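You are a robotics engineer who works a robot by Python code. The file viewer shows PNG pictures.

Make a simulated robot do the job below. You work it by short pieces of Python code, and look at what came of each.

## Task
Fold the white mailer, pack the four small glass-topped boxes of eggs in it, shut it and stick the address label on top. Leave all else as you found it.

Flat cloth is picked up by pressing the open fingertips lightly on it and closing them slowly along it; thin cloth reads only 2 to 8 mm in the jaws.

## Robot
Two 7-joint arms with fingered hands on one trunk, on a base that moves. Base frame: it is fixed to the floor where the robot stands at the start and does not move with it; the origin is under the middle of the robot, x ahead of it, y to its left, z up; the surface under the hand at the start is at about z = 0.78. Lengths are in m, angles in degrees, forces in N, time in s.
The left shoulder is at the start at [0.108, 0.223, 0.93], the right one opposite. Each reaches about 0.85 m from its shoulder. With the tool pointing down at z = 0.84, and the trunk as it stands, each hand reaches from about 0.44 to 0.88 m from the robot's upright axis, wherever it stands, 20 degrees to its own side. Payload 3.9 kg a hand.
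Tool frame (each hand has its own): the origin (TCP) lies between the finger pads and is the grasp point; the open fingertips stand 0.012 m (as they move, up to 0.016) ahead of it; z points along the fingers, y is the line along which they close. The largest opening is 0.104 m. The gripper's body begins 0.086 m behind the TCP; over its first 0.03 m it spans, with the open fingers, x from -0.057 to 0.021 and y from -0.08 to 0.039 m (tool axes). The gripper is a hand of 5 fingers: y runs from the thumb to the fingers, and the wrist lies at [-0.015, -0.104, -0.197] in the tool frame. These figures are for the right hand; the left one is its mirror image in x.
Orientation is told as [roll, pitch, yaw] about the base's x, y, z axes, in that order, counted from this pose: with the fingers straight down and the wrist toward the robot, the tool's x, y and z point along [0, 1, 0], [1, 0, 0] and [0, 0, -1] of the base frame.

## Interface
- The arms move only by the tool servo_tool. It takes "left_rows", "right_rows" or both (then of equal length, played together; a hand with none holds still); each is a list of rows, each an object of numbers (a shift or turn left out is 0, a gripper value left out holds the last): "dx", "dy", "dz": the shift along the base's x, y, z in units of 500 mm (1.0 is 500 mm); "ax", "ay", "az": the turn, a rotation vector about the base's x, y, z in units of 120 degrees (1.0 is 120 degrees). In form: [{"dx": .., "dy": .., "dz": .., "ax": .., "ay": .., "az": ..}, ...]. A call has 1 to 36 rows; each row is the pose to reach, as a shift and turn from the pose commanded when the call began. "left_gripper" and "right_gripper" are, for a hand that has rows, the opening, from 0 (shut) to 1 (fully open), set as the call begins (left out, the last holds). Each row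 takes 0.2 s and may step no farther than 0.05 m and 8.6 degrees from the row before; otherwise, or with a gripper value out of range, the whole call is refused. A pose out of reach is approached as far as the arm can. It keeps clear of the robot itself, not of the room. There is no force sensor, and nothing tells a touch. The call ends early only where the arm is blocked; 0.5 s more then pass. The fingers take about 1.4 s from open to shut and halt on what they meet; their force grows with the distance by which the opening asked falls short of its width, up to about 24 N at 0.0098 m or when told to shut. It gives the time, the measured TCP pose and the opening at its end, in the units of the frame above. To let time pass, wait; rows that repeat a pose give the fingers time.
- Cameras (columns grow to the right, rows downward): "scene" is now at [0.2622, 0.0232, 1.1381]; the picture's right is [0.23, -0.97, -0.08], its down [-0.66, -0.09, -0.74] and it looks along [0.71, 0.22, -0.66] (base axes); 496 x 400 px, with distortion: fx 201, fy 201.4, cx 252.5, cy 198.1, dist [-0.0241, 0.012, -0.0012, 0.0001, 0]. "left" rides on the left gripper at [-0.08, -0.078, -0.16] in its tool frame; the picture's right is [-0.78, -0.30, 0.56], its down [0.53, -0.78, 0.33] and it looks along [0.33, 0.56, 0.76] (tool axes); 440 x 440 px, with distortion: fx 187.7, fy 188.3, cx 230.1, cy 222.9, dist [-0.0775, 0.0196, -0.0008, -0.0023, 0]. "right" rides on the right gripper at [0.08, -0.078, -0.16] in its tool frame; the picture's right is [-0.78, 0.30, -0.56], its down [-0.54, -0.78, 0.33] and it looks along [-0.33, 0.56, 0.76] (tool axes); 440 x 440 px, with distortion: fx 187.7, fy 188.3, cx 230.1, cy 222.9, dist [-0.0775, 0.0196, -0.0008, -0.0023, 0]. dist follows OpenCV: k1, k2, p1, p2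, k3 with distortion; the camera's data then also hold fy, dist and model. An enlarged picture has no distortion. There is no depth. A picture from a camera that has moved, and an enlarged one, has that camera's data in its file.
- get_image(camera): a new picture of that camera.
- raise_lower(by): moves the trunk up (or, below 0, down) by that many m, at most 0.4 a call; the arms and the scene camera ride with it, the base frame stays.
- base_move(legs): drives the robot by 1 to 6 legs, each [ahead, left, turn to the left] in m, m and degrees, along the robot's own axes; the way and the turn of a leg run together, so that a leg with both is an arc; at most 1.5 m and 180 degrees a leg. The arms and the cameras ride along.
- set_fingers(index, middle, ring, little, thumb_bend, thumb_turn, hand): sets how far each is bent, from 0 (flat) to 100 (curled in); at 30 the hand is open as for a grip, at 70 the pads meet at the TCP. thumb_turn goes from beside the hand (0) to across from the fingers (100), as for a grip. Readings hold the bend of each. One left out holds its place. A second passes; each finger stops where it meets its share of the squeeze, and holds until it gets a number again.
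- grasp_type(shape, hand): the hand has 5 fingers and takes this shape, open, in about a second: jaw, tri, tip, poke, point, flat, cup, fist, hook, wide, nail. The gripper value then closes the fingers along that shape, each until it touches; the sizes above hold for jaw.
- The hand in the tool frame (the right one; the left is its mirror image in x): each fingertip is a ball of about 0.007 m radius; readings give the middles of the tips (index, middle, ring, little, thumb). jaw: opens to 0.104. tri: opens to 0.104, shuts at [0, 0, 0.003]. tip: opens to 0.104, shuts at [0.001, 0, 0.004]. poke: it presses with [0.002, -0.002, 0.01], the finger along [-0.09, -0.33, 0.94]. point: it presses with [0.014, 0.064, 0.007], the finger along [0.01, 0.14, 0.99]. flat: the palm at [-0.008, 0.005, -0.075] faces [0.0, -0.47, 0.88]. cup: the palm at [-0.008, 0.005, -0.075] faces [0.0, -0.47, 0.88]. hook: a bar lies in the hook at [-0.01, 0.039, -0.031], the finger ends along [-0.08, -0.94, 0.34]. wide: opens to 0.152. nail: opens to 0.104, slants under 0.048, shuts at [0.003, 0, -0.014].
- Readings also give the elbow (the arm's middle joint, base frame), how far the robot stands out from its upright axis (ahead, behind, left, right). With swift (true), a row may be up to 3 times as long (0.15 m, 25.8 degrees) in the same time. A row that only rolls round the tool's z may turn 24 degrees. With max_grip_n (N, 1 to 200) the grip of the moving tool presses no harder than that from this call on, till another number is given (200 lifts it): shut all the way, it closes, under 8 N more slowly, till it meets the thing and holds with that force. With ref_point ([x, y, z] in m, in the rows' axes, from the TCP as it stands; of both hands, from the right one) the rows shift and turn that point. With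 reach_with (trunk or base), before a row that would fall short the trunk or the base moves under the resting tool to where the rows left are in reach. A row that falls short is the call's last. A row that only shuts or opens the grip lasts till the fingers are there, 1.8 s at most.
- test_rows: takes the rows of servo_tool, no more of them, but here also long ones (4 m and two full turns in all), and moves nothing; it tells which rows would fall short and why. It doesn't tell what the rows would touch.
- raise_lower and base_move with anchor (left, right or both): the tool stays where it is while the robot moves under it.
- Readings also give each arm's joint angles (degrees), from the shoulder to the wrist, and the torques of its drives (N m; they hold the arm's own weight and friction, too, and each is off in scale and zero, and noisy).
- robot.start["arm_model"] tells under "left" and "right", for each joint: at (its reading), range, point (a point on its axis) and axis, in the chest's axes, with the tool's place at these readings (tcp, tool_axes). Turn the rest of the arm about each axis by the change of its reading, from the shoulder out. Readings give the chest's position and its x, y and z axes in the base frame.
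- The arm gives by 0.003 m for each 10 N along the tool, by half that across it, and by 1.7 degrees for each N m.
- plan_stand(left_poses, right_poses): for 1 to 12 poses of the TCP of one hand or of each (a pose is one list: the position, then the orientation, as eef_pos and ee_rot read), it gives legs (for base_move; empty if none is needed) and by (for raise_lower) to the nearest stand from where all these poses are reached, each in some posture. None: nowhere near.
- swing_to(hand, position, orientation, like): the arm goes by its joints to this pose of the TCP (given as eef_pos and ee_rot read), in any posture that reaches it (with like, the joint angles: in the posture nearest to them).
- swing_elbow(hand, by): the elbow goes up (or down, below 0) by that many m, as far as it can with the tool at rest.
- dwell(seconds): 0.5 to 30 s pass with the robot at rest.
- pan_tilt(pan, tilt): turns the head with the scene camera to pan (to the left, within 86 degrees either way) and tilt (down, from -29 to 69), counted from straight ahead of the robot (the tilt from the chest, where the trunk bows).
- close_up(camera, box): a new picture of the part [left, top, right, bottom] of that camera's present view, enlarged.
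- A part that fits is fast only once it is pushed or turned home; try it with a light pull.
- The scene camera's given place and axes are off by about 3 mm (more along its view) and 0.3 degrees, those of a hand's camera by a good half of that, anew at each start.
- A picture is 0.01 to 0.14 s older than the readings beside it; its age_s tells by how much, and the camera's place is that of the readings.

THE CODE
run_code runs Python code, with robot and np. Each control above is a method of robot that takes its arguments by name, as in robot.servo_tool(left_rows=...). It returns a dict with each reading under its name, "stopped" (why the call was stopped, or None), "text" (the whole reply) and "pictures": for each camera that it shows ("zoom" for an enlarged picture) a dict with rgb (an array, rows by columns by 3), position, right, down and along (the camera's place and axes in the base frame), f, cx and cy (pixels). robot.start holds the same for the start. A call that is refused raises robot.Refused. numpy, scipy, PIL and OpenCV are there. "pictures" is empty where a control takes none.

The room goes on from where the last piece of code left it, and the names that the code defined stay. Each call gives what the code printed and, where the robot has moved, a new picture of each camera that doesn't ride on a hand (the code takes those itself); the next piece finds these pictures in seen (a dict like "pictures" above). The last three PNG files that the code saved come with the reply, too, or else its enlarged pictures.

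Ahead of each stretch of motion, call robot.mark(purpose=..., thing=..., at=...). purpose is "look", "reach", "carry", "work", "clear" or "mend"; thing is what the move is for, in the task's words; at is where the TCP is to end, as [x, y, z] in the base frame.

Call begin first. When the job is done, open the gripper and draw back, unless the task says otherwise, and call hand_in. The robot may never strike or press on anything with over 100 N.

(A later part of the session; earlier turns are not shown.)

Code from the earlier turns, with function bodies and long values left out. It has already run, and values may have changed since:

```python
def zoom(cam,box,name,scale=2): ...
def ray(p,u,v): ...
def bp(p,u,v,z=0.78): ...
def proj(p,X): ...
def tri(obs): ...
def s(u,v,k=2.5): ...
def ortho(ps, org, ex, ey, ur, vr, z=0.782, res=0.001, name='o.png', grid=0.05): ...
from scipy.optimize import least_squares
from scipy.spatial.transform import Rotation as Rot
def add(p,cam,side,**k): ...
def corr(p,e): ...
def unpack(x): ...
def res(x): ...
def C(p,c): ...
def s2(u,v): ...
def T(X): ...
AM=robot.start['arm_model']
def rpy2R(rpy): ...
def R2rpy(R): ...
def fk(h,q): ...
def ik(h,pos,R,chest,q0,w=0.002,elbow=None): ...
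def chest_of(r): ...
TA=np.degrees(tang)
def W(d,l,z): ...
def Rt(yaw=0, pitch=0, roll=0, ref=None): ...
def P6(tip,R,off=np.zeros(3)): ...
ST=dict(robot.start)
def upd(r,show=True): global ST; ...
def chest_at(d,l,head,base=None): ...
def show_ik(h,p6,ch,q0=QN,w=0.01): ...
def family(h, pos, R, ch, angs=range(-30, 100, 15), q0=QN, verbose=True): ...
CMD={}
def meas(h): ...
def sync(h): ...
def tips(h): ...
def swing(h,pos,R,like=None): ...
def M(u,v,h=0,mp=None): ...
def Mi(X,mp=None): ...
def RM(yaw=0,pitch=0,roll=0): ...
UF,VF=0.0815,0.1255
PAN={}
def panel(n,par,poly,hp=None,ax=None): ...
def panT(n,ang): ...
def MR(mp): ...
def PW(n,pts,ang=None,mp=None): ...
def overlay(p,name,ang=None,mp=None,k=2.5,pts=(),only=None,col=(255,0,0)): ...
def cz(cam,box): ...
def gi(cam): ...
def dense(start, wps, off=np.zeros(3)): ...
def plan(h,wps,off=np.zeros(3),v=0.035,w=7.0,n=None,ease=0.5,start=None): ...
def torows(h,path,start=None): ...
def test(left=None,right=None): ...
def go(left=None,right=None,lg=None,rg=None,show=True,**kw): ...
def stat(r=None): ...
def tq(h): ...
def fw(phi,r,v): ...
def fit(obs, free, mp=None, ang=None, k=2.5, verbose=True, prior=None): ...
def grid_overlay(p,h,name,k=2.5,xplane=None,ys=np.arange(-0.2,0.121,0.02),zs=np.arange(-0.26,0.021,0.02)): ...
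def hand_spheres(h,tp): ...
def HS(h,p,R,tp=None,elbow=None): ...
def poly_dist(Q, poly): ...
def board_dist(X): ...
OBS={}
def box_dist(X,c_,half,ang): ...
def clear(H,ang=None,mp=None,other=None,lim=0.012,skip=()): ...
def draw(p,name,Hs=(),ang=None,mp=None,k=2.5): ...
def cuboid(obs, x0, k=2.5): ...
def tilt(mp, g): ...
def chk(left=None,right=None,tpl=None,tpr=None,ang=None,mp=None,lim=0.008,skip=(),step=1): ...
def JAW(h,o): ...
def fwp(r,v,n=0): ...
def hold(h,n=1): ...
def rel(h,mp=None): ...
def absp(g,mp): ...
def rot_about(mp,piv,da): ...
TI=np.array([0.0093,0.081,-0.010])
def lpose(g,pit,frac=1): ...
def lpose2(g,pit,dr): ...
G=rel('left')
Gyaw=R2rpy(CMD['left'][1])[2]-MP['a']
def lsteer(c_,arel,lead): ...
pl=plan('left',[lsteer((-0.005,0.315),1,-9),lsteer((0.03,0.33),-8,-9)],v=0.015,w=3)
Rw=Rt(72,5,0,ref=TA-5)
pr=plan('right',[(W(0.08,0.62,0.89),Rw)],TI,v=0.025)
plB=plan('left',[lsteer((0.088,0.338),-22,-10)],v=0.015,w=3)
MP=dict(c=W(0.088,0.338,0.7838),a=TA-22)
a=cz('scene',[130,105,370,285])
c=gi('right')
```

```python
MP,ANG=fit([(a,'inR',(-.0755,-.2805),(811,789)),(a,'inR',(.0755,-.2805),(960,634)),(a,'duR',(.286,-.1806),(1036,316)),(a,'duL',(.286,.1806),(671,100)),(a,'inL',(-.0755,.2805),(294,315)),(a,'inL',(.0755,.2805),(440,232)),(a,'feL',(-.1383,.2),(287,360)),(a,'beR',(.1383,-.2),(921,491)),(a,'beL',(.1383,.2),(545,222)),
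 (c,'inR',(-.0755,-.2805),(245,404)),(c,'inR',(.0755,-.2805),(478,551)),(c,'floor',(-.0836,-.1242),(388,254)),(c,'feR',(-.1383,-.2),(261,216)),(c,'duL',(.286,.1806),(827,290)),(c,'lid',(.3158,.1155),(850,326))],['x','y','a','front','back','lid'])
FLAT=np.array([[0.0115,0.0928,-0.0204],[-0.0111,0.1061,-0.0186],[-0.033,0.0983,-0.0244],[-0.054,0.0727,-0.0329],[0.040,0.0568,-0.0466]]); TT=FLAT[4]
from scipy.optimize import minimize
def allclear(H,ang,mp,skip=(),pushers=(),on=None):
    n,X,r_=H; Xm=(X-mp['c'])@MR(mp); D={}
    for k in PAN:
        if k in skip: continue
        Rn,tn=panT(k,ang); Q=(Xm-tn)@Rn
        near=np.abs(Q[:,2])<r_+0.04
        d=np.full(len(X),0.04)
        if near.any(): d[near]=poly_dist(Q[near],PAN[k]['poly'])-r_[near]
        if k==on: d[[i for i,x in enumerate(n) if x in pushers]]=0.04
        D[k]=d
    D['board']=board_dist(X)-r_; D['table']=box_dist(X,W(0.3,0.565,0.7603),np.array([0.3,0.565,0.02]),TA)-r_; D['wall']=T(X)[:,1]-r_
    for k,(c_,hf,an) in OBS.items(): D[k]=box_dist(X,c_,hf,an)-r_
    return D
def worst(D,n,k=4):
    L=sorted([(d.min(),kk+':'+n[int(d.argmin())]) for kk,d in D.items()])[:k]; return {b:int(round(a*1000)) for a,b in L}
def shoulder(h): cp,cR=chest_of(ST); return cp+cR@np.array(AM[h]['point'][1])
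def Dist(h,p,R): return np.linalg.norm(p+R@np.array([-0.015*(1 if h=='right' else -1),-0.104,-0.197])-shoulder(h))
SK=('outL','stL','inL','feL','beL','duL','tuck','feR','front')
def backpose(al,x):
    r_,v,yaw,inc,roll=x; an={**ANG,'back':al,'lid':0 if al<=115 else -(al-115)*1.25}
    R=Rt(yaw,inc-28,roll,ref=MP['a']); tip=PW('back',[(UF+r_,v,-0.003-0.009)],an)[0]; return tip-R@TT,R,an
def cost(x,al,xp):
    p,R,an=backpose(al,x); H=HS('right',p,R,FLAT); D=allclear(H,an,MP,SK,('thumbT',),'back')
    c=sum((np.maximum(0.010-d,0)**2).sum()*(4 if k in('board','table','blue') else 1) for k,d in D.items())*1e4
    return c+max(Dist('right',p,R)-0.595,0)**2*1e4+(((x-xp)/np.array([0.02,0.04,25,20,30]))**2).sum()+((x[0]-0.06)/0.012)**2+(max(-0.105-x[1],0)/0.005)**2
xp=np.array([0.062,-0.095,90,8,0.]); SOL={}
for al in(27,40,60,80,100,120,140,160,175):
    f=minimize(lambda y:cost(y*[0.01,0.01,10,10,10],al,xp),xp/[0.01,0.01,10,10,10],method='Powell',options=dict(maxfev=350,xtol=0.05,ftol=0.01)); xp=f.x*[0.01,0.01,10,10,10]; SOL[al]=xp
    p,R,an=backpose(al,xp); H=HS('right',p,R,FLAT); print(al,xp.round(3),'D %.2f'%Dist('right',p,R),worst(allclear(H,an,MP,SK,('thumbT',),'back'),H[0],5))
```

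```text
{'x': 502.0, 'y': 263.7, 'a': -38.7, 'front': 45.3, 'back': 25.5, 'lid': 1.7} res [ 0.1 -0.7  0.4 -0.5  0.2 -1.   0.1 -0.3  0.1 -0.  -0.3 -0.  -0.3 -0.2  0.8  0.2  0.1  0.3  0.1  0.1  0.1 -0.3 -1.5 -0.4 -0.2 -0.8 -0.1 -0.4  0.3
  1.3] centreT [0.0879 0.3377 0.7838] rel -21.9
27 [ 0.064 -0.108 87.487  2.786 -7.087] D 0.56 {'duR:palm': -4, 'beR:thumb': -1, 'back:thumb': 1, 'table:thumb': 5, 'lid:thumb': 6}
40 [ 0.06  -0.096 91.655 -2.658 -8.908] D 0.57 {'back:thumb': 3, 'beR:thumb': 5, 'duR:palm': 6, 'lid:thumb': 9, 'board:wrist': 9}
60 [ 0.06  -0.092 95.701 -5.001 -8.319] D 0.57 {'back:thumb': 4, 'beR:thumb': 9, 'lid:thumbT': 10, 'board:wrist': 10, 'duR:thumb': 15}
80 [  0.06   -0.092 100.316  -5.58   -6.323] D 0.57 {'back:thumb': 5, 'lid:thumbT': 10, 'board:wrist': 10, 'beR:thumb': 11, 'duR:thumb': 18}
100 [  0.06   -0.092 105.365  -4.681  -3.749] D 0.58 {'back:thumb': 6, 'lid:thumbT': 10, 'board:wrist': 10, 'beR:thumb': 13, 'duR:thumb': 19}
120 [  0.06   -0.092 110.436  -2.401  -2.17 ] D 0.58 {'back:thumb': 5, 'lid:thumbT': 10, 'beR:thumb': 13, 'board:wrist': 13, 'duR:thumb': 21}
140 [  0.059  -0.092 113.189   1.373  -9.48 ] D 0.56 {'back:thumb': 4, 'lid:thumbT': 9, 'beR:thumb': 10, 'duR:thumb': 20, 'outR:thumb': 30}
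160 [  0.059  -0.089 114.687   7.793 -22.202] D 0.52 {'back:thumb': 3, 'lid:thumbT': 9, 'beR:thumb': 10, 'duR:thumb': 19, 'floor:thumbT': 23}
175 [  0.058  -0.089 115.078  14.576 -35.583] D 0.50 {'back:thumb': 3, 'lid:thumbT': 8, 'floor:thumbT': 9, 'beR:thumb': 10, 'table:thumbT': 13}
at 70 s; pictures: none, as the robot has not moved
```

```python
Rp=CMD['left'][1]; p0=CMD['left'][0]
Rh=RM(0,1.5); ph=M(-0.052,-0.035,0.0)
pl=plan('left',[(p0-Rp[:,2]*0.05,Rp),(M(-0.115,-0.028,0.105),RM(-3,-20)),(ph+[0,0,0.075],Rh)],v=0.035); pl=hold('left',2)+pl
pl+=plan('left',[(ph+[0,0,0.02],Rh)],v=0.03,start=pl[-1]); pl+=plan('left',[(ph+[0,0,0.003],Rh)],v=0.009,start=pl[-1])
JL=JAW('left',0.3)
Hl=HS('left',ph+[0,0,0.011],Rh,JL)
for al in(150,160,170,176): print(al,clear(Hl,{**ANG,'back':al,'lid':-(al-90)},lim=0.012,skip=('floor',)))
Ri=Rt(86,3-28,-3,ref=MP['a'])
def tp(u,v,h,R): return (M(u,v,h),R)
pr=plan('right',[tp(0.13,-0.25,0.06,Rt(84,12-28,0,ref=MP['a'])),tp(0.155,-0.225,0.018,Rt(84,6-28,-3,ref=MP['a'])),tp(0.157,-0.16,0.015,Ri),tp(0.155,-0.10,0.015,Ri)],TT,v=0.025)
print(len(pl),len(pr))
chk(pl,pr,tpl=JL,tpr=FLAT,lim=0.012,skip=('floor',))
t=test(pl,pr)
```

```text
150 {'front:thumb': 4, 'front:thumbT': 2, 'table:index': 11, 'table:indexT': 3, 'table:middle': 11, 'table:middleT': 3, 'table:ringT': 7, 'table:thumbT': 4}
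160 {'front:thumb': 4, 'front:thumbT': 2, 'lid:middle': 9, 'lid:ring': 12, 'table:index': 11, 'table:indexT': 3, 'table:middle': 11, 'table:middleT': 3, 'table:ringT': 7, 'table:thumbT': 4}
170 {'front:thumb': 4, 'front:thumbT': 2, 'lid:middle': 6, 'lid:ring': 9, 'table:index': 11, 'table:indexT': 3, 'table:middle': 11, 'table:middleT': 3, 'table:ringT': 7, 'table:thumbT': 4}
176 {'front:thumb': 4, 'front:thumbT': 2, 'lid:index': 12, 'lid:middle': 5, 'lid:ring': 8, 'table:index': 11, 'table:indexT': 3, 'table:middle': 11, 'table:middleT': 3, 'table:ringT': 7, 'table:thumbT': 4}
17 14
5 {'L': {'wall:arm': -1}, 'R': {'board:little': 6, 'board:littleT': 3}}
6 {'L': {'wall:arm': -2}, 'R': {'board:palm': 9, 'board:ring': 6, 'board:ringT': 6, 'board:little': -10, 'board:littleT': -6}}
7 {'L': {'wall:arm': 5}, 'R': {'board:palm': -7, 'board:wrist': 12, 'board:middle': 10, 'board:ring': -5, 'board:ringT': 8, 'board:little': -10, 'board:littleT': 10, 'table:index': 11, 'table:indexT': 8, 'table:thumb': 12}}
8 {'R': {'board:palm': -12, 'board:flange': 11, 'board:wrist': 4, 'board:middle': 8, 'board:ring': -7, 'board:little': -5, 'table:index': 7, 'table:indexT': 5, 'table:middle': 11, 'table:middleT': 9, 'table:littleT': 12, 'table:thumb': 6}}
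9 {'R': {'beR:thumbT': 9, 'board:palm': -14, 'board:flange': 8, 'board:wrist': 0, 'board:middle': 12, 'board:ring': -4, 'board:little': -4, 'table:index': 7, 'table:indexT': 5, 'table:middle': 11, 'table:middleT': 9, 'table:littleT': 11, 'table:thumb': 3, 'table:thumbT': 12}}
10 {'R': {'beR:thumb': 10, 'beR:thumbT': 8, 'board:palm': -15, 'board:flange': 4, 'board:wrist': -5, 'board:ring': 2, 'board:little': -2, 'table:index': 6, 'table:indexT': 4, 'table:middle': 11, 'table:middleT': 9, 'table:littleT': 10, 'table:thumb': 1, 'table:thumbT': 11, 'blue:little': 11, 'blue:littleT': 1}}
11 {'R': {'beR:thumb': 9, 'beR:thumbT': 8, 'duR:thumbT': 11, 'board:palm': -12, 'board:flange': 5, 'board:wrist': -4, 'board:little': 5, 'table:index': 6, 'table:indexT': 4, 'table:middle': 10, 'table:middleT': 9, 'table:little': 12, 'table:littleT': 10, 'table:thumb': 1, 'table:thumbT': 11, 'blue:little': -3, 'blue:littleT': -3}}
12 {'R': {'back:thumb': 8, 'back:thumbT': 7, 'lid:thumb': 11, 'lid:thumbT': 7, 'beR:thumb': 8, 'beR:thumbT': 11, 'duR:palm': 3, 'duR:index': 11, 'duR:thumb': 9, 'duR:thumbT': 8, 'board:palm': -8, 'board:flange': 7, 'board:wrist': -3, 'table:index': 6, 'table:indexT': 4, 'table:middle': 10, 'table:middleT': 9, 'table:little': 12, 'table:littleT': 10, 'table:thumb': 1, 'table:thumbT': 11, 'blue:little': -1, 'blue:littleT': -1}}
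13 {'L': {'front:thumb': 10, 'front:thumbT': 9, 'table:indexT': 12, 'table:middleT': 12}, 'R': {'back:thumb': 8, 'back:thumbT': 7, 'lid:thumb': 8, 'lid:thumbT': 7, 'beR:thumb': 8, 'duR:palm': 2, 'duR:index': 11, 'duR:thumb': 8, 'board:palm': -7, 'board:flange': 7, 'board:wrist': -2, 'table:index': 6, 'table:indexT': 4, 'table:middle': 10, 'table:middleT': 9, 'table:little': 12, 'table:littleT': 10, 'table:thumb': 1, 'table:thumbT': 11, 'blue:little': 1, 'blue:littleT': 0}}
14 {'L': {'front:thumb': 7, 'front:thumbT': 6, 'table:indexT': 8, 'table:middleT': 8, 'table:ringT': 12, 'table:thumbT': 9}, 'R': {'back:thumb': 8, 'back:thumbT': 7, 'lid:thumb': 8, 'lid:thumbT': 7, 'beR:thumb': 8, 'duR:palm': 2, 'duR:index': 11, 'duR:thumb': 8, 'board:palm': -7, 'board:flange': 7, 'board:wrist': -2, 'table:index': 6, 'table:indexT': 4, 'table:middle': 10, 'table:middleT': 9, 'table:little': 12, 'table:littleT': 10, 'table:thumb': 1, 'table:thumbT': 11, 'blue:little': 1, 'blue:littleT': 0}}
15 {'L': {'front:thumb': 1, 'front:thumbT': 0, 'table:index': 7, 'table:indexT': -1, 'table:middle': 7, 'table:middleT': -1, 'table:ring': 11, 'table:ringT': 3, 'table:thumb': 11, 'table:thumbT': 0}, 'R': {'back:thumb': 8, 'back:thumbT': 7, 'lid:thumb': 8, 'lid:thumbT': 7, 'beR:thumb': 8, 'duR:palm': 2, 'duR:index': 11, 'duR:thumb': 8, 'board:palm': -7, 'board:flange': 7, 'board:wrist': -2, 'table:index': 6, 'table:indexT': 4, 'table:middle': 10, 'table:middleT': 9, 'table:little': 12, 'table:littleT': 10, 'table:thumb': 1, 'table:thumbT': 11, 'blue:little': 1, 'blue:littleT': 0}}
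16 {'L': {'front:thumb': -1, 'front:thumbT': -2, 'table:index': 3, 'table:indexT': -5, 'table:middle': 3, 'table:middleT': -5, 'table:ring': 6, 'table:ringT': -1, 'table:thumb': 7, 'table:thumbT': -4}, 'R': {'back:thumb': 8, 'back:thumbT': 7, 'lid:thumb': 8, 'lid:thumbT': 7, 'beR:thumb': 8, 'duR:palm': 2, 'duR:index': 11, 'duR:thumb': 8, 'board:palm': -7, 'board:flange': 7, 'board:wrist': -2, 'table:index': 6, 'table:indexT': 4, 'table:middle': 10, 'table:middleT': 9, 'table:little': 12, 'table:littleT': 10, 'table:thumb': 1, 'table:thumbT': 11, 'blue:little': 1, 'blue:littleT': 0}}
end q {'left': array([  87.,   37., -120.,   97.,   51.,  -28.,   48.]), 'right': array([ 49.,  28., -68.,  55., 122., -19., -74.])}
every row is in reach
left fingertips at the last pose, as now bent (base frame): [[0.439, 0.262, 0.782], [0.45, 0.275, 0.783], [0.458, 0.289, 0.787], [0.468, 0.3, 0.798], [0.433, 0.273, 0.783]]
right fingertips at the last pose, as now bent (base frame): [[0.61, 0.101, 0.79], [0.633, 0.089, 0.786], [0.646, 0.072, 0.799], [0.644, 0.038, 0.803], [0.56, 0.089, 0.799]]
at 70 s; pictures: scene
```

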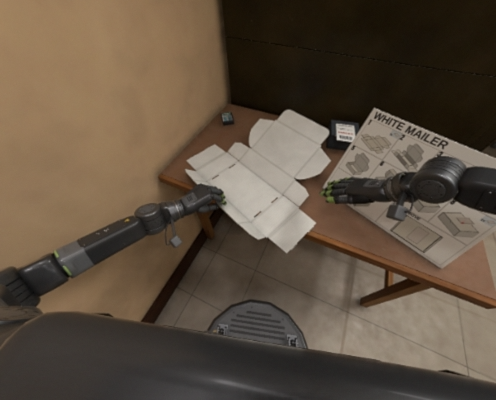

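```python
for c_,ar in[((0.088,0.338),-22),((0.088,0.325),-29),((0.085,0.318),-33)]:
    m=dict(c=W(*c_,0.7838),a=TA+ar); print(c_,ar,'flap-board',board_dist(PW('duR',PAN['duR']['poly'],ANG,m)).min().round(3),'left tip l',T(PW('inL',PAN['inL']['poly'],ANG,m))[:,1].min().round(3),'holder d',T(M(-0.029,-0.02,0,m))[0].round(3))
    for u,yaw,inc in[(0.145,84,7),(0.138,84,7)]:
        o={}
        for v in(-0.225,-0.18,-0.14,-0.1):
            R=Rt(yaw,inc-28,-3,ref=m['a']); H=HS('right',M(u,v,0.013,m)-R@TT,R,FLAT)
            for k,x in worst(allclear(H,ANG,m,SK),H[0],7).items():
                kk=k.split(':')[0]
                if x<o.get(kk,(99,))[0]: o[kk]=(x,k.split(':')[1],v)
        print('   ',u,o)
m=dict(c=W(0.088,0.325,0.7838),a=TA-29)
family('left',*lsteer((0.088,0.325),-29,-10),chest_of(ST),range(15,76,15),q0=np.array(ST['left_joint angles']));
family('left',M(-0.052,-0.025,0.01,m),Rt(0,1.5,0,ref=m['a']),chest_of(ST),range(15,76,15));
```

```text
(0.088, 0.338) -22 flap-board 0.025 left tip l 0.05 holder d 0.054
    0.145 {'board': (-11, 'little', -0.18), 'table': (-1, 'indexT', -0.225), 'beR': (-2, 'thumb', -0.1), 'duR': (-3, 'palm', -0.1), 'back': (4, 'thumb', -0.1), 'floor': (40, 'cam', -0.225), 'inR': (40, 'cam', -0.225), 'blue': (7, 'littleT', -0.14), 'lid': (8, 'thumb', -0.1)}
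    0.138 {'board': (-10, 'little', -0.225), 'table': (-1, 'indexT', -0.225), 'beR': (-6, 'thumb', -0.1), 'duR': (-6, 'palm', -0.1), 'back': (1, 'thumb', -0.1), 'floor': (40, 'cam', -0.225), 'inR': (40, 'cam', -0.225), 'blue': (14, 'littleT', -0.14), 'lid': (7, 'index', -0.1)}
(0.088, 0.325) -29 flap-board 0.027 left tip l 0.043 holder d 0.053
    0.145 {'table': (-1, 'indexT', -0.225), 'board': (3, 'littleT', -0.225), 'beR': (-2, 'thumb', -0.1), 'duR': (-3, 'palm', -0.1), 'back': (4, 'thumb', -0.1), 'floor': (40, 'cam', -0.225), 'inR': (40, 'cam', -0.225), 'lid': (8, 'thumb', -0.1), 'blue': (26, 'littleT', -0.1)}
    0.138 {'table': (-1, 'indexT', -0.225), 'board': (9, 'littleT', -0.225), 'beR': (-6, 'thumb', -0.1), 'duR': (-6, 'palm', -0.1), 'back': (1, 'thumb', -0.1), 'floor': (40, 'cam', -0.225), 'inR': (40, 'cam', -0.225), 'lid': (7, 'index', -0.1), 'blue': (33, 'littleT', -0.1)}
(0.085, 0.318) -33 flap-board 0.044 left tip l 0.042 holder d 0.05
    0.145 {'table': (-1, 'indexT', -0.225), 'beR': (-2, 'thumb', -0.1), 'board': (18, 'littleT', -0.18), 'duR': (-3, 'palm', -0.1), 'back': (4, 'thumb', -0.1), 'floor': (40, 'cam', -0.225), 'inR': (40, 'cam', -0.225), 'lid': (8, 'thumb', -0.1)}
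    0.138 {'table': (-1, 'indexT', -0.225), 'beR': (-6, 'thumb', -0.1), 'board': (24, 'littleT', -0.18), 'duR': (-6, 'palm', -0.1), 'back': (1, 'thumb', -0.1), 'floor': (40, 'cam', -0.225), 'inR': (40, 'cam', -0.225), 'lid': (7, 'index', -0.1)}
  15 [  5.  35. -10.  91. -69.  47.  99.] err 0.000 0.0 elbow [-0.47  0.2   0.91] D 0.47
  30 [  5.  24.   2.  91. -82.  59. 102.] err 0.000 0.0 elbow [-0.46  0.25  0.88] D 0.47
  45 [  5.  33.  -8.  91. -71.  49.  99.] err 0.000 0.0 elbow [-0.47  0.2   0.91] D 0.47
  60 [  9.  43. -21.  91. -55.  39.  92.] err 0.000 0.0 elbow [-0.47  0.16  0.94] D 0.47
  75 [ 16.  52. -37.  91. -35.  31.  79.] err 0.000 0.0 elbow [-0.46  0.12  0.98] D 0.47
  15 [ 26.  15. -16.  93.  37. -80. -27.] err 0.000 0.0 elbow [-0.34  0.26  0.9 ] D 0.46
  30 [ 28.  20. -22.  93.  42. -76. -22.] err 0.000 0.0 elbow [-0.34  0.24  0.91] D 0.46
  45 [ 33.  29. -35.  93.  49. -68. -14.] err 0.000 0.0 elbow [-0.34  0.19  0.94] D 0.46
  60 [ 42.  37. -51.  93.  56. -59.  -6.] err 0.000 0.0 elbow [-0.33  0.15  0.98] D 0.46
  75 [ 53.  42. -69.  93.  61. -50.   1.] err 0.000 0.0 elbow [-0.32  0.13  1.03] D 0.46
at 70 s; pictures: none, as the robot has not moved
```

```python
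def sim(h,path,q0=None,ch=None,step=1):
    q=np.array(ST[h+'_joint angles']) if q0 is None else q0; ch=ch or chest_of(ST); E=[]
    for i,(p,R) in enumerate(path):
        q,e,er,pts=ik(h,p,R,ch,q,w=0.002); E.append(T(pts[3]))
        if i%step==0 or i==len(path)-1: print(i,q.round(0),T(pts[3]).round(2),'ERR %.3f %.1f'%(e,er) if e>0.002 or er>1 else '')
    print('min elbow l',np.min(np.array(E)[:,1]).round(3)); return q
def elbow_q(h,dz):
    q=np.array(ST[h+'_joint angles']); p,R=CMD[h]; ch=chest_of(ST); z0=ST[h+'_elbow'][2]; lo,hi=np.array(AM[h]['range']).T
    for z in np.linspace(z0,z0+dz,8)[1:]:
        q0=q.copy()
        def r_(x):
            X,Rx,pts=fk(h,x); return np.r_[(ch[0]+ch[1]@X-p)*100,Rot.from_matrix(ch[1]@Rx@R.T).as_rotvec()*30,((ch[0]+ch[1]@pts[3])[2]-z)*50,(x-q0)*0.001]
        q=least_squares(r_,np.clip(q,lo+.1,hi-.1),bounds=(lo,hi)).x
    return q
MPn=dict(c=W(0.085,0.318,0.7838),a=TA-33)
q1=elbow_q('left',-0.06); print(q1.round(0))
plS=plan('left',[lsteer((0.085,0.318),-33,-10)],v=0.012,w=3)
q2=sim('left',plS,q1,step=2)
p0,Rp=plS[-1]
Rh=Rt(12,1.5,0,ref=MPn['a']); ph=M(-0.053,-0.02,0,MPn)
for ymid in(25,40):
    plH=plan('left',[(p0-Rp[:,2]*0.05,Rp),(M(-0.135,-0.035,0.11,MPn),Rt(ymid,-38,0,ref=MPn['a'])),(M(-0.09,-0.025,0.115,MPn),Rt(ymid,-15,0,ref=MPn['a'])),(ph+[0,0,0.07],Rh),(ph+[0,0,0.01],Rh)],v=0.035,w=8,start=plS[-1])
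    q3=sim('left',plH,q2,step=3)
```

```text
[  2.  40. -18. 100. -68.  29. 102.]
0 [  3.  40. -18.  99. -67.  31. 101.] [-0.49  0.18  0.92] 
2 [  6.  40. -16.  92. -62.  42.  96.] [-0.48  0.17  0.93] 
4 [ 10.  40. -16.  86. -59.  50.  93.] [-0.46  0.17  0.93] 
min elbow l 0.169
0 [  9.  42. -14.  88. -58.  50.  94.] [-0.47  0.16  0.94] 
3 [ -2.  52. -13. 108. -66.  25. 112.] [-0.52  0.13  0.98] 
6 [  -8.   27.    1.  126. -137.   41.  167.] [-0.53  0.25  0.89] 
9 [  16.   16.   -4.  119. -150.   80.  172.] [-0.39  0.27  0.88] 
12 [  28.   15.  -14.   99. -146.   87.  163.] [-0.33  0.26  0.91] 
14 [  24.   15.  -14.   94. -147.   79.  160.] [-0.34  0.27  0.9 ] 
min elbow l 0.134
0 [  9.  42. -14.  88. -58.  50.  94.] [-0.47  0.16  0.94] 
3 [ -3.  51. -12. 107. -65.  25. 111.] [-0.53  0.14  0.97] 
6 [ -11.   23.    3.  125. -139.   36.  164.] [-0.54  0.27  0.88] 
9 [   2.   -7.    9.  129. -164.   68.  159.] [-0.43  0.41  0.86] ERR 0.003 1.1
12 [  18.    5.   -3.  116. -163.   87.  170.] [-0.36  0.32  0.87] 
15 [  27.    8.   -6.   99. -152.   91.  156.] [-0.32  0.3   0.9 ] 
17 [  23.    8.   -7.   94. -153.   83.  153.] [-0.34  0.3   0.89] 
min elbow l 0.131
at 70 s; pictures: none, as the robot has not moved
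```

```python
for dz in(0,-0.025):
  q1=elbow_q('left',dz) if dz else np.array(ST['left_joint angles'])
  print('dz',dz,q1.round(0)); q2=sim('left',plS,q1,step=9)
  for ymid,vv in((35,-0.06),(45,-0.08)):
    plH=plan('left',[(p0-Rp[:,2]*0.042,Rt(5,-43,0,ref=MPn['a'])),(M(-0.14,vv,0.085,MPn),Rt(ymid,-43,0,ref=MPn['a'])),(M(-0.09,vv*0.7,0.105,MPn),Rt(ymid-5,-18,0,ref=MPn['a'])),(ph+[0,0,0.07],Rh),(ph+[0,0,0.01],Rh)],v=0.035,w=8,start=plS[-1])
    q3=sim('left',plH,q2,step=3)
```

```text
dz 0 [ 13.  54. -42. 101. -24.  15.  69.]
0 [ 15.  54. -43.  99. -24.  18.  70.] [-0.47  0.12  0.99] 
4 [ 23.  55. -46.  86. -25.  37.  72.] [-0.45  0.11  1.  ] 
min elbow l 0.108
0 [ 20.  57. -43.  91. -23.  32.  71.] [-0.46  0.1   1.01] 
3 [ -6.  56. -23. 115. -20.  -2.  66.] [-0.54  0.13  0.99] 
6 [ -3.  49. -27. 129. -14. -36.  57.] [-0.53  0.15  0.96] 
9 [ 31.  49. -42. 121.  30. -58.  33.] [-0.41  0.12  0.99] 
12 [ 45.  40. -50.  99.  54. -65.   6.] [-0.33  0.14  1.  ] 
14 [ 41.  39. -51.  94.  51. -59.   4.] [-0.34  0.15  0.98] 
min elbow l 0.103
0 [ 20.  57. -43.  90. -23.  32.  71.] [-0.46  0.1   1.  ] 
3 [ -5.  56. -23. 114. -19.   0.  66.] [-0.54  0.13  0.99] 
6 [-15.  38. -20. 129. -32. -31.  60.] [-0.57  0.21  0.92] 
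9 [  6.  38. -29. 132.  -4. -61.  43.] [-0.47  0.19  0.92] 
12 [ 26.  38. -33. 119.  28. -70.  25.] [-0.39  0.16  0.95] 
15 [ 38.  34. -38.  99.  49. -71.   0.] [-0.34  0.16  0.97] 
17 [ 35.  33. -39.  94.  47. -65.  -2.] [-0.35  0.17  0.95] 
min elbow l 0.102
dz -0.025 [  8.  49. -32. 100. -47.  19.  88.]
0 [  8.  49. -31.  99. -46.  22.  87.] [-0.48  0.14  0.96] 
4 [ 15.  48. -30.  86. -43.  42.  84.] [-0.46  0.13  0.97] 
min elbow l 0.134
0 [ 11.  50. -28.  91. -42.  37.  85.] [-0.47  0.13  0.97] 
3 [ -5.  57. -24. 115. -41.  -2.  87.] [-0.54  0.12  0.99] 
6 [  4.  56. -37. 129. -21. -38.  70.] [-0.51  0.12  0.99] 
9 [ 37.  53. -51. 121.  29. -55.  40.] [-0.4   0.1   1.02] 
12 [ 51.  43. -58.  99.  56. -61.  10.] [-0.33  0.12  1.03] 
14 [ 47.  42. -60.  94.  53. -54.   8.] [-0.33  0.13  1.01] 
min elbow l 0.102
0 [ 12.  50. -28.  90. -42.  37.  85.] [-0.47  0.13  0.97] 
3 [ -5.  56. -23. 114. -41.   0.  87.] [-0.54  0.13  0.99] 
6 [ -9.  48. -30. 129. -41. -38.  76.] [-0.55  0.16  0.95] 
9 [ 13.  45. -38. 132.  -6. -62.  54.] [-0.46  0.15  0.95] 
12 [ 32.  44. -42. 119.  30. -66.  32.] [-0.39  0.13  0.98] 
15 [ 43.  39. -47.  99.  52. -66.   5.] [-0.33  0.14  0.99] 
17 [ 40.  37. -48.  94.  50. -60.   3.] [-0.34  0.15  0.98] 
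min elbow l 0.125
at 70 s; pictures: none, as the robot has not moved
```

```python
robot.mark(purpose='carry',thing='the white mailer',at=[float(x) for x in plS[-1][0]])
r=go(plS)
MP=dict(MPn)
a=cz('scene',[130,105,370,285]); overlay(a,'z0.png',pts=tips('right'))
c=gi('right'); overlay(c,'z1.png',pts=tips('left'),k=2.5)
```

```text
left T [-0.0207  0.2722  0.8147] err mm [ 0.5  0.3 -1. ] deg [-0.4  0.2  0.2] w 0.0 elb [-0.45  0.11  1.  ] q [ 23  55 -46  87 -24  37  72]
right T [0.0551 0.6983 0.8867] err mm [-1.4  0.8 -0.4] deg [ 0.1  0.1 -0. ] w 0.0378 elb [-0.09  1.03  1.21] q [ 105   63 -123  115   86  -36    0]
t 71.7
at 72 s; pictures: scene, z0.png, z1.png
```

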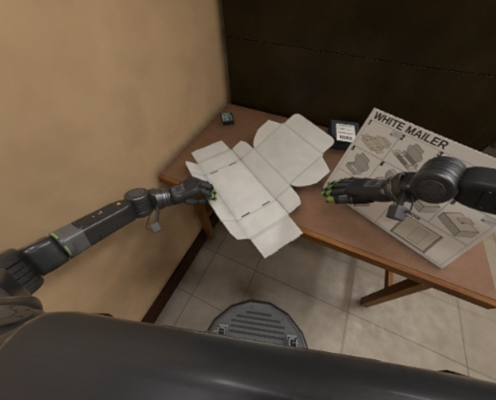

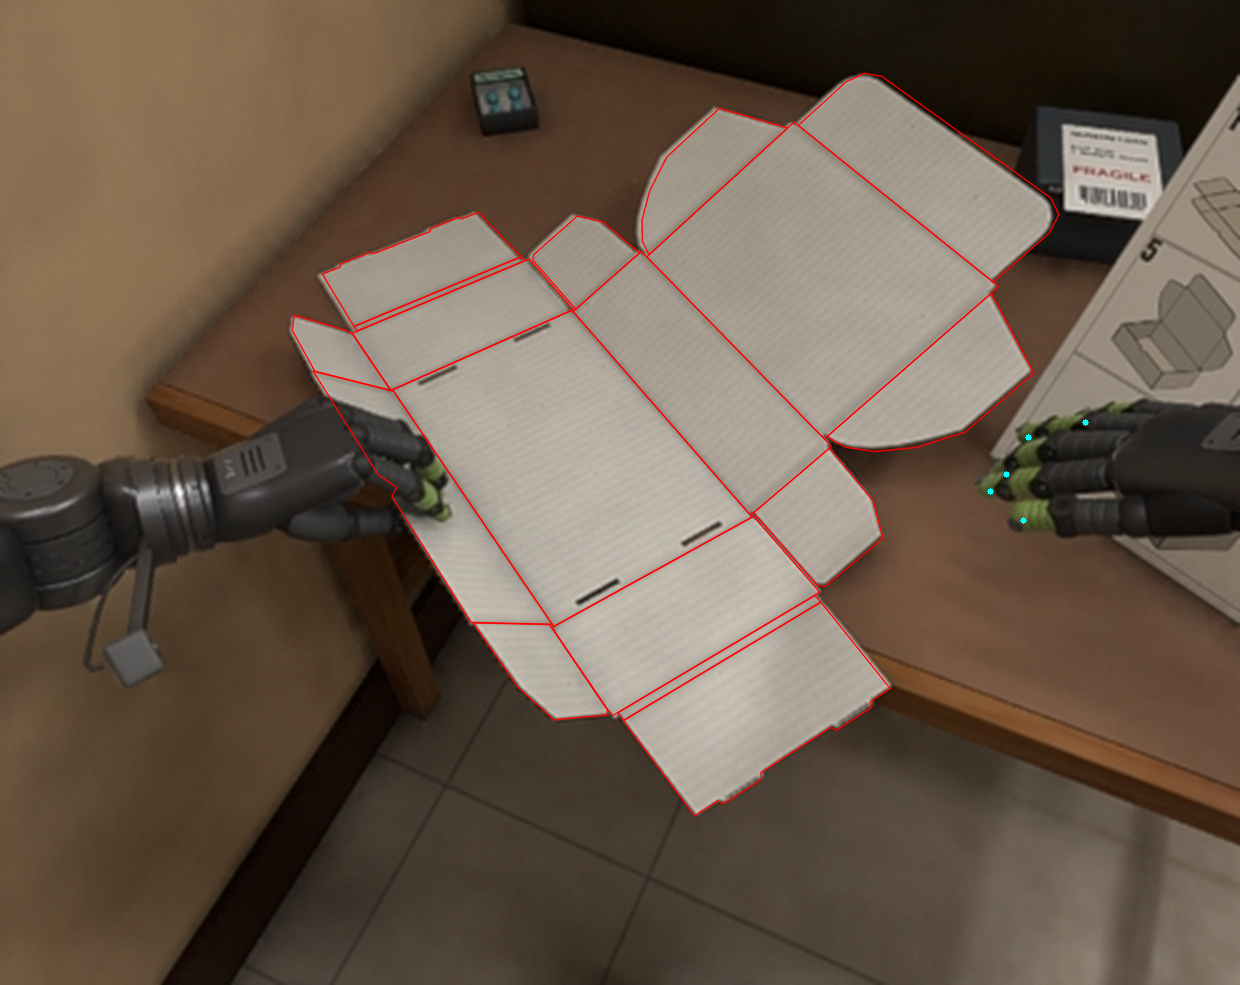

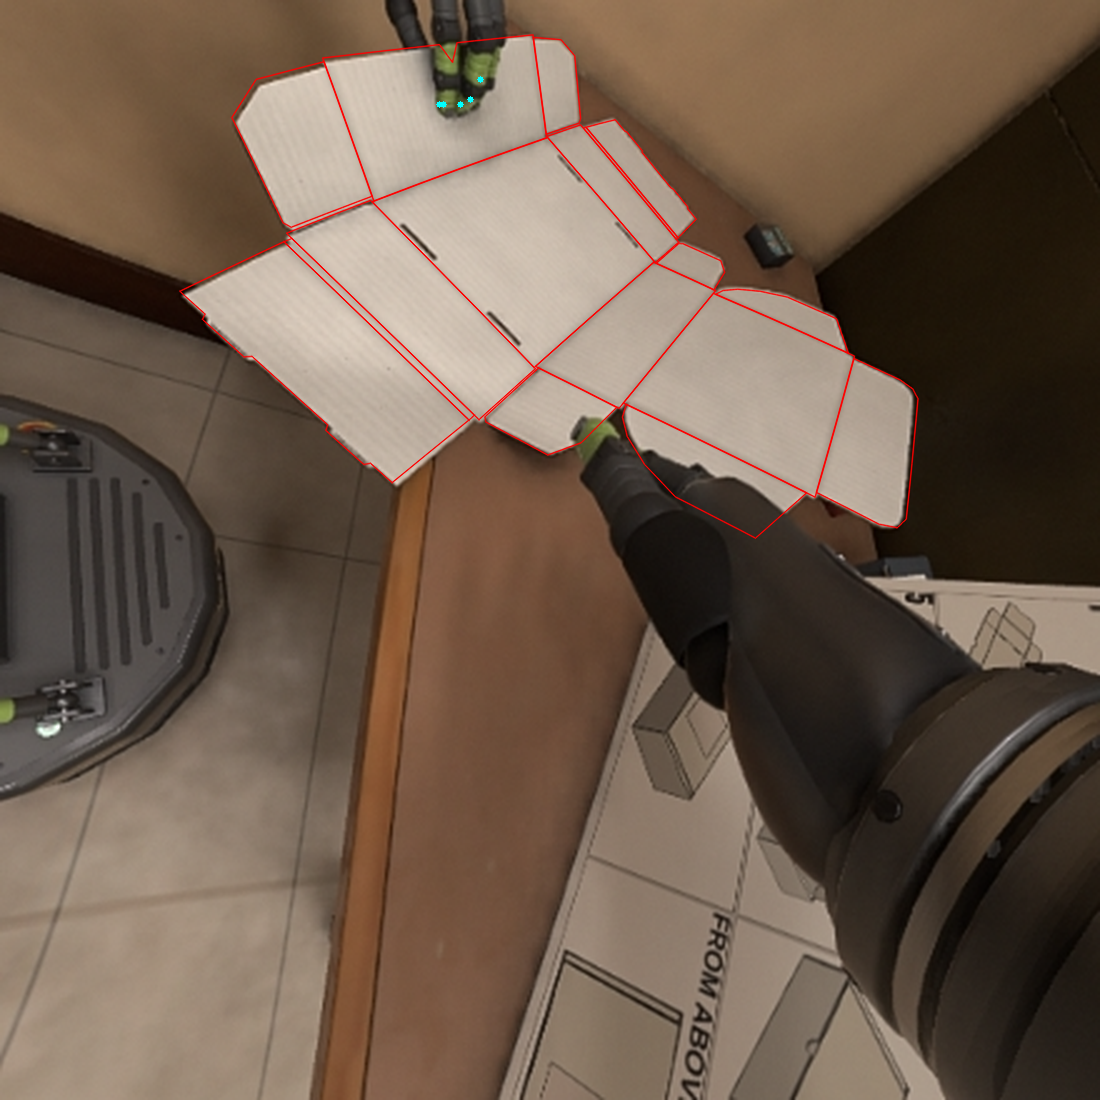

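```python
p0,Rp=CMD['left']
Rh=RM(12,1.5); ph=M(-0.053,-0.02,0)
pl=hold('left',2)+plan('left',[(p0-Rp[:,2]*0.042,RM(5,-43)),(M(-0.14,-0.08,0.088),RM(45,-43)),(M(-0.09,-0.056,0.105),RM(40,-18)),(ph+[0,0,0.07],Rh),(ph+[0,0,0.02],Rh)],v=0.04,w=8)
pl+=plan('left',[(ph+[0,0,0.003],Rh)],v=0.009,start=pl[-1])
Ri=RM(86,3-28,-3)
pr=plan('right',[tp(0.135,-0.255,0.06,RM(84,10-28,0)),tp(0.15,-0.225,0.02,RM(85,4-28,-3)),tp(0.15,-0.16,0.017,Ri),tp(0.148,-0.10,0.017,Ri)],TT,v=0.025)
pr=hold('right',len(pl)-len(pr))+pr
print(len(pl),len(pr))
chk(pl,pr,tpl=JL,tpr=FLAT,lim=0.006,skip=('floor',))
ARC=[(27,0.066,-0.10,87,3,-4),(40,0.062,-0.096,90,2,-5),(60,0.06,-0.093,93,1,-5),(80,0.06,-0.092,96,1,-5),(100,0.06,-0.092,100,1,-4),(120,0.06,-0.092,104,2,-4),(140,0.059,-0.092,108,5,-10),(160,0.058,-0.09,110,10,-20),(175,0.057,-0.089,110,15,-30)]
pa=plan('right',[(backpose(x[0],x[1:])[0]+backpose(x[0],x[1:])[1]@TT,backpose(x[0],x[1:])[1]) for x in ARC],TT,v=0.012,start=pr[-1])
q=sim('right',pr+pa,step=5)
Hl=HS('left',ph+[0,0,0.011],Rh,JL)
for x in ARC:
    p,R,an=backpose(x[0],x[1:]); H=HS('right',p,R,FLAT); print(x[0],worst(allclear(H,an,MP,SK,('thumbT',),'back'),H[0],4),(np.linalg.norm(H[1][:,None]-Hl[1][None],axis=-1)-H[2][:,None]-Hl[2][None]).min().round(3))
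t=test(pl,pr)
```

```text
22 22
17 {'R': {'beR:thumbT': 3, 'table:thumb': 4}}
18 {'R': {'beR:thumb': 4, 'beR:thumbT': 3, 'table:thumb': 3}}
19 {'L': {'front:thumbT': 5}, 'R': {'beR:thumb': 3, 'beR:thumbT': 3, 'table:thumb': 3}}
20 {'L': {'front:thumb': 1, 'front:thumbT': -1, 'table:indexT': -1, 'table:middleT': -1, 'table:ringT': 3, 'table:thumbT': 0}, 'R': {'back:thumb': 3, 'back:thumbT': 2, 'lid:thumbT': 5, 'beR:thumb': 3, 'duR:palm': -1, 'table:thumb': 3}}
21 {'L': {'front:thumb': -2, 'front:thumbT': -3, 'table:index': 3, 'table:indexT': -5, 'table:middle': 3, 'table:middleT': -5, 'table:ringT': -1, 'table:thumbT': -4}, 'R': {'back:thumb': 3, 'back:thumbT': 2, 'lid:thumb': 4, 'lid:thumbT': 5, 'beR:thumb': 3, 'duR:palm': -2, 'duR:thumb': 6, 'table:thumb': 3}}
end q {'left': array([ 34.,  33., -39.,  94.,  46., -64.,  -3.]), 'right': array([ 49.,  35., -80.,  77.,  -0., -12.,  61.])}
0 [ 105.   63. -123.  114.   86.  -36.    0.] [-0.09  1.03  1.21] 
5 [ 105.   63. -123.  114.   86.  -36.    0.] [-0.09  1.03  1.21] 
10 [  94.   65. -120.  116.   65.  -26.   18.] [-0.1   1.04  1.18] 
15 [ 36.  56. -72. 100.  -5. -15.  63.] [-0.14  1.02  1.02] 
20 [ 48.  37. -80.  80.  -1. -12.  61.] [-0.08  0.93  0.99] 
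25 [ 54.  36. -85.  81.   1. -10.  59.] [-0.07  0.91  1.01] 
30 [ 63.  34. -96.  82.   6.  -5.  59.] [-0.04  0.9   1.04] 
35 [  66.   29. -103.   91.   -1.  -33.   52.] [-0.03  0.87  1.05] 
36 [  66.   28. -104.   92.   -2.  -37.   50.] [-0.03  0.86  1.05] 
min elbow l 0.862
27 {'duR:palm': -3, 'beR:thumb': 1, 'back:thumb': 2, 'lid:thumb': 4} 0.164
40 {'back:thumb': 2, 'beR:thumb': 4, 'duR:palm': 5, 'lid:thumb': 7} 0.153
60 {'back:thumb': 4, 'beR:thumb': 7, 'lid:thumbT': 9, 'duR:thumb': 13} 0.139
80 {'back:thumb': 4, 'beR:thumb': 9, 'lid:thumbT': 9, 'duR:thumb': 15} 0.124
100 {'back:thumb': 5, 'lid:thumbT': 9, 'beR:thumb': 11, 'duR:thumb': 17} 0.107
120 {'back:thumb': 5, 'lid:thumbT': 9, 'beR:thumb': 11, 'duR:thumb': 18} 0.084
140 {'back:thumb': 4, 'lid:thumbT': 9, 'beR:thumb': 10, 'duR:thumb': 18} 0.065
160 {'back:thumb': 4, 'beR:thumb': 9, 'lid:thumbT': 10, 'duR:thumb': 18} 0.054
175 {'back:thumb': 3, 'floor:thumbT': 9, 'beR:thumb': 9, 'lid:thumbT': 9} 0.054
every row is in reach
left fingertips at the last pose, as now bent (base frame): [[0.455, 0.304, 0.782], [0.465, 0.317, 0.783], [0.474, 0.331, 0.786], [0.483, 0.343, 0.798], [0.449, 0.316, 0.783]]
right fingertips at the last pose, as now bent (base frame): [[0.576, 0.108, 0.792], [0.595, 0.092, 0.788], [0.604, 0.073, 0.801], [0.596, 0.04, 0.805], [0.523, 0.107, 0.801]]
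at 72 s; pictures: scene
```

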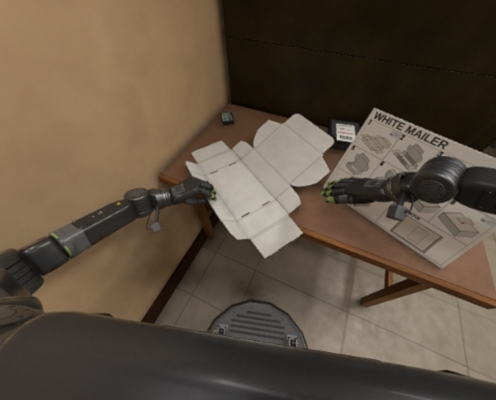

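```python
robot.mark(purpose='reach',thing='the back wall of the mailer',at=[float(x) for x in M(0.148,-0.10,0.017)-Ri@TT])
r=upd(robot.grasp_type(shape='flat',hand='right'),False)
ph=M(-0.048,-0.02,0)
pl=hold('left',2)+plan('left',[(p0-Rp[:,2]*0.042,RM(5,-43)),(M(-0.14,-0.08,0.088),RM(45,-43)),(M(-0.09,-0.056,0.105),RM(40,-18)),(ph+[0,0,0.07],Rh),(ph+[0,0,0.02],Rh)],v=0.04,w=8)
pl+=plan('left',[(ph+[0,0,0.003],Rh)],v=0.009,start=pl[-1])
pr=plan('right',[tp(0.135,-0.255,0.06,RM(84,10-28,0)),tp(0.15,-0.228,0.02,RM(85,4-28,-3))],TT,v=0.02)
pr=hold('right',len(pl)-len(pr)-2)+pr
r=go(pl,pr,lg=0.27)
print(Mi(tips('left')),tq('left')); print(Mi(tips('right')))
a=cz('scene',[130,105,370,285]); overlay(a,'z0.png',pts=tips('right'))
c=gi('right'); overlay(c,'z1.png',pts=tips('left'),k=2.5)
```

```text
left T [0.0354 0.3091 0.7942] err mm [ 1.4 -0.9  7.4] deg [-0.6 -0.4 -0. ] w 0.0279 elb [-0.34  0.17  0.96] q [ 35  34 -40  94  47 -64  -2]
right T [0.0988 0.6443 0.7421] err mm [-0.6 -0.5  2. ] deg [-0.  -0.   0.4] w 0.0 elb [-0.14  1.02  1.02] q [ 36  55 -73  99 -14 -14  70]
t 78.7 
[[-0.0268 -0.0211  0.0071]
 [-0.0297 -0.0047  0.0074]
 [-0.0309  0.0119  0.0103]
 [-0.0321  0.0262  0.0217]
 [-0.068  -0.0236  0.0077]] [ 6.46  3.65  0.99  0.79 -0.42 -0.65 -0.21]
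[[ 0.1823 -0.1876  0.0198]
 [ 0.2065 -0.178   0.0203]
 [ 0.2272 -0.1898  0.0221]
 [ 0.2456 -0.2166  0.0261]
 [ 0.1489 -0.2283  0.0223]]
at 79 s; pictures: scene, z0.png, z1.png
```

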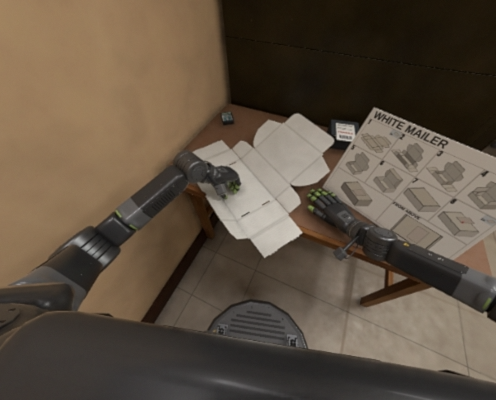

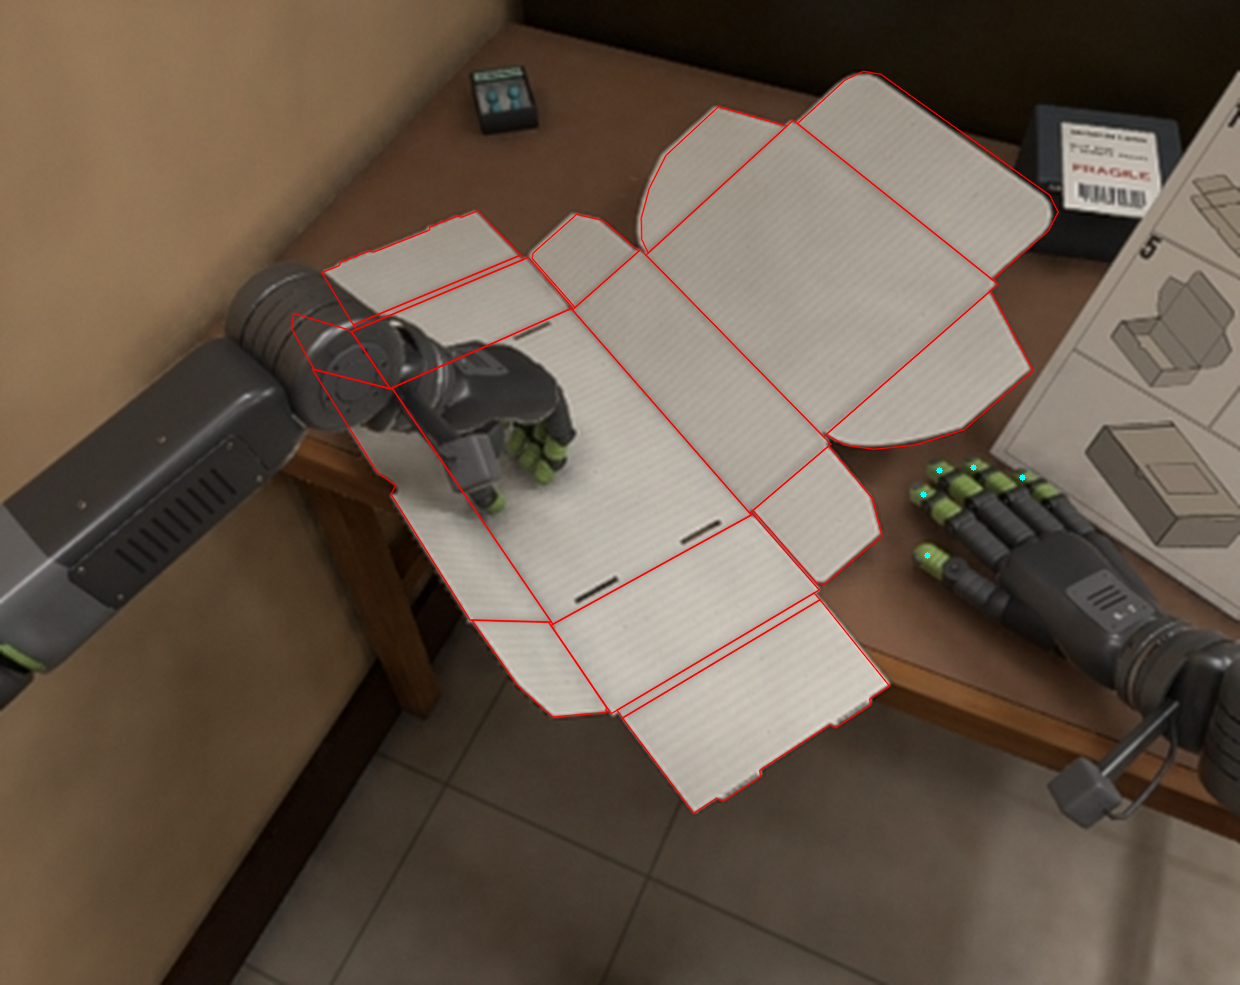

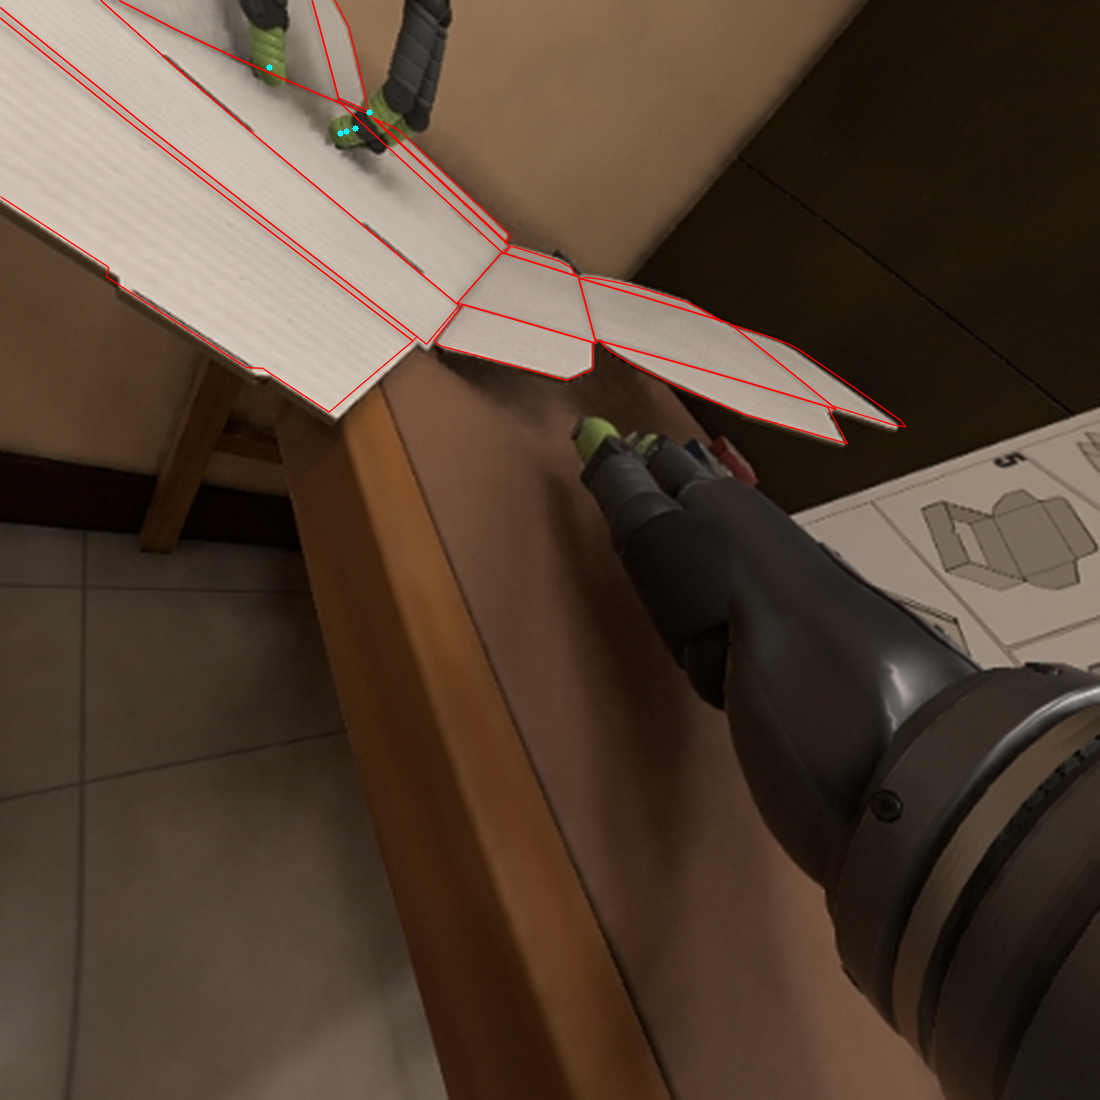

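```python
def bw(x): p,R,an=backpose(x[0],x[1:]); return (p+R@TT,R)
pr=plan('right',[tp(0.15,-0.16,0.016,Ri),tp(0.148,-0.10,0.016,Ri)],TT,v=0.022)
pa=plan('right',[bw(x) for x in ARC[:4]],TT,v=0.011,start=pr[-1])
robot.mark(purpose='work',thing='the back wall of the mailer',at=[float(x) for x in pa[-1][0]])
r=go(right=pr+pa)
print(Mi(tips('left')),tq('left')); print(Mi(tips('right')),tq('right'))
an={**ANG,'back':80,'lid':0}
a=cz('scene',[130,90,370,285]); overlay(a,'z0.png',an,pts=tips('right'))
c=gi('right'); overlay(c,'z1.png',an,pts=tips('left'),k=2.5)
```

```text
left T [0.0349 0.3084 0.7956] err mm [ 1.1 -0.1  8.8] deg [-0.8 -0.7 -0.1] w 0.0284 elb [-0.34  0.17  0.96] q [ 35  34 -40  95  47 -64  -2]
right T [0.1497 0.4991 0.7758] err mm [ 2.8 -0.6 -1. ] deg [-0.1  0.1 -0.1] w 0.0 elb [-0.05  0.91  1.03] q [ 59  36 -90  83  -3 -10  66]
t 82.1 
[[-0.0255 -0.0211  0.0074]
 [-0.0298 -0.0039  0.0076]
 [-0.0316  0.0121  0.0118]
 [-0.0329  0.0265  0.0233]
 [-0.0688 -0.0233  0.009 ]] [ 7.08  3.2   0.97  0.41 -0.64 -0.36 -0.19]
[[ 0.1312 -0.0436  0.0568]
 [ 0.1534 -0.0301  0.0586]
 [ 0.1758 -0.0384  0.0606]
 [ 0.1983 -0.0619  0.064 ]
 [ 0.1068 -0.0899  0.0562]] [16.66 -0.4   6.29  4.41 -0.07  1.03  0.09]
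at 82 s; pictures: scene, z0.png, z1.png
```

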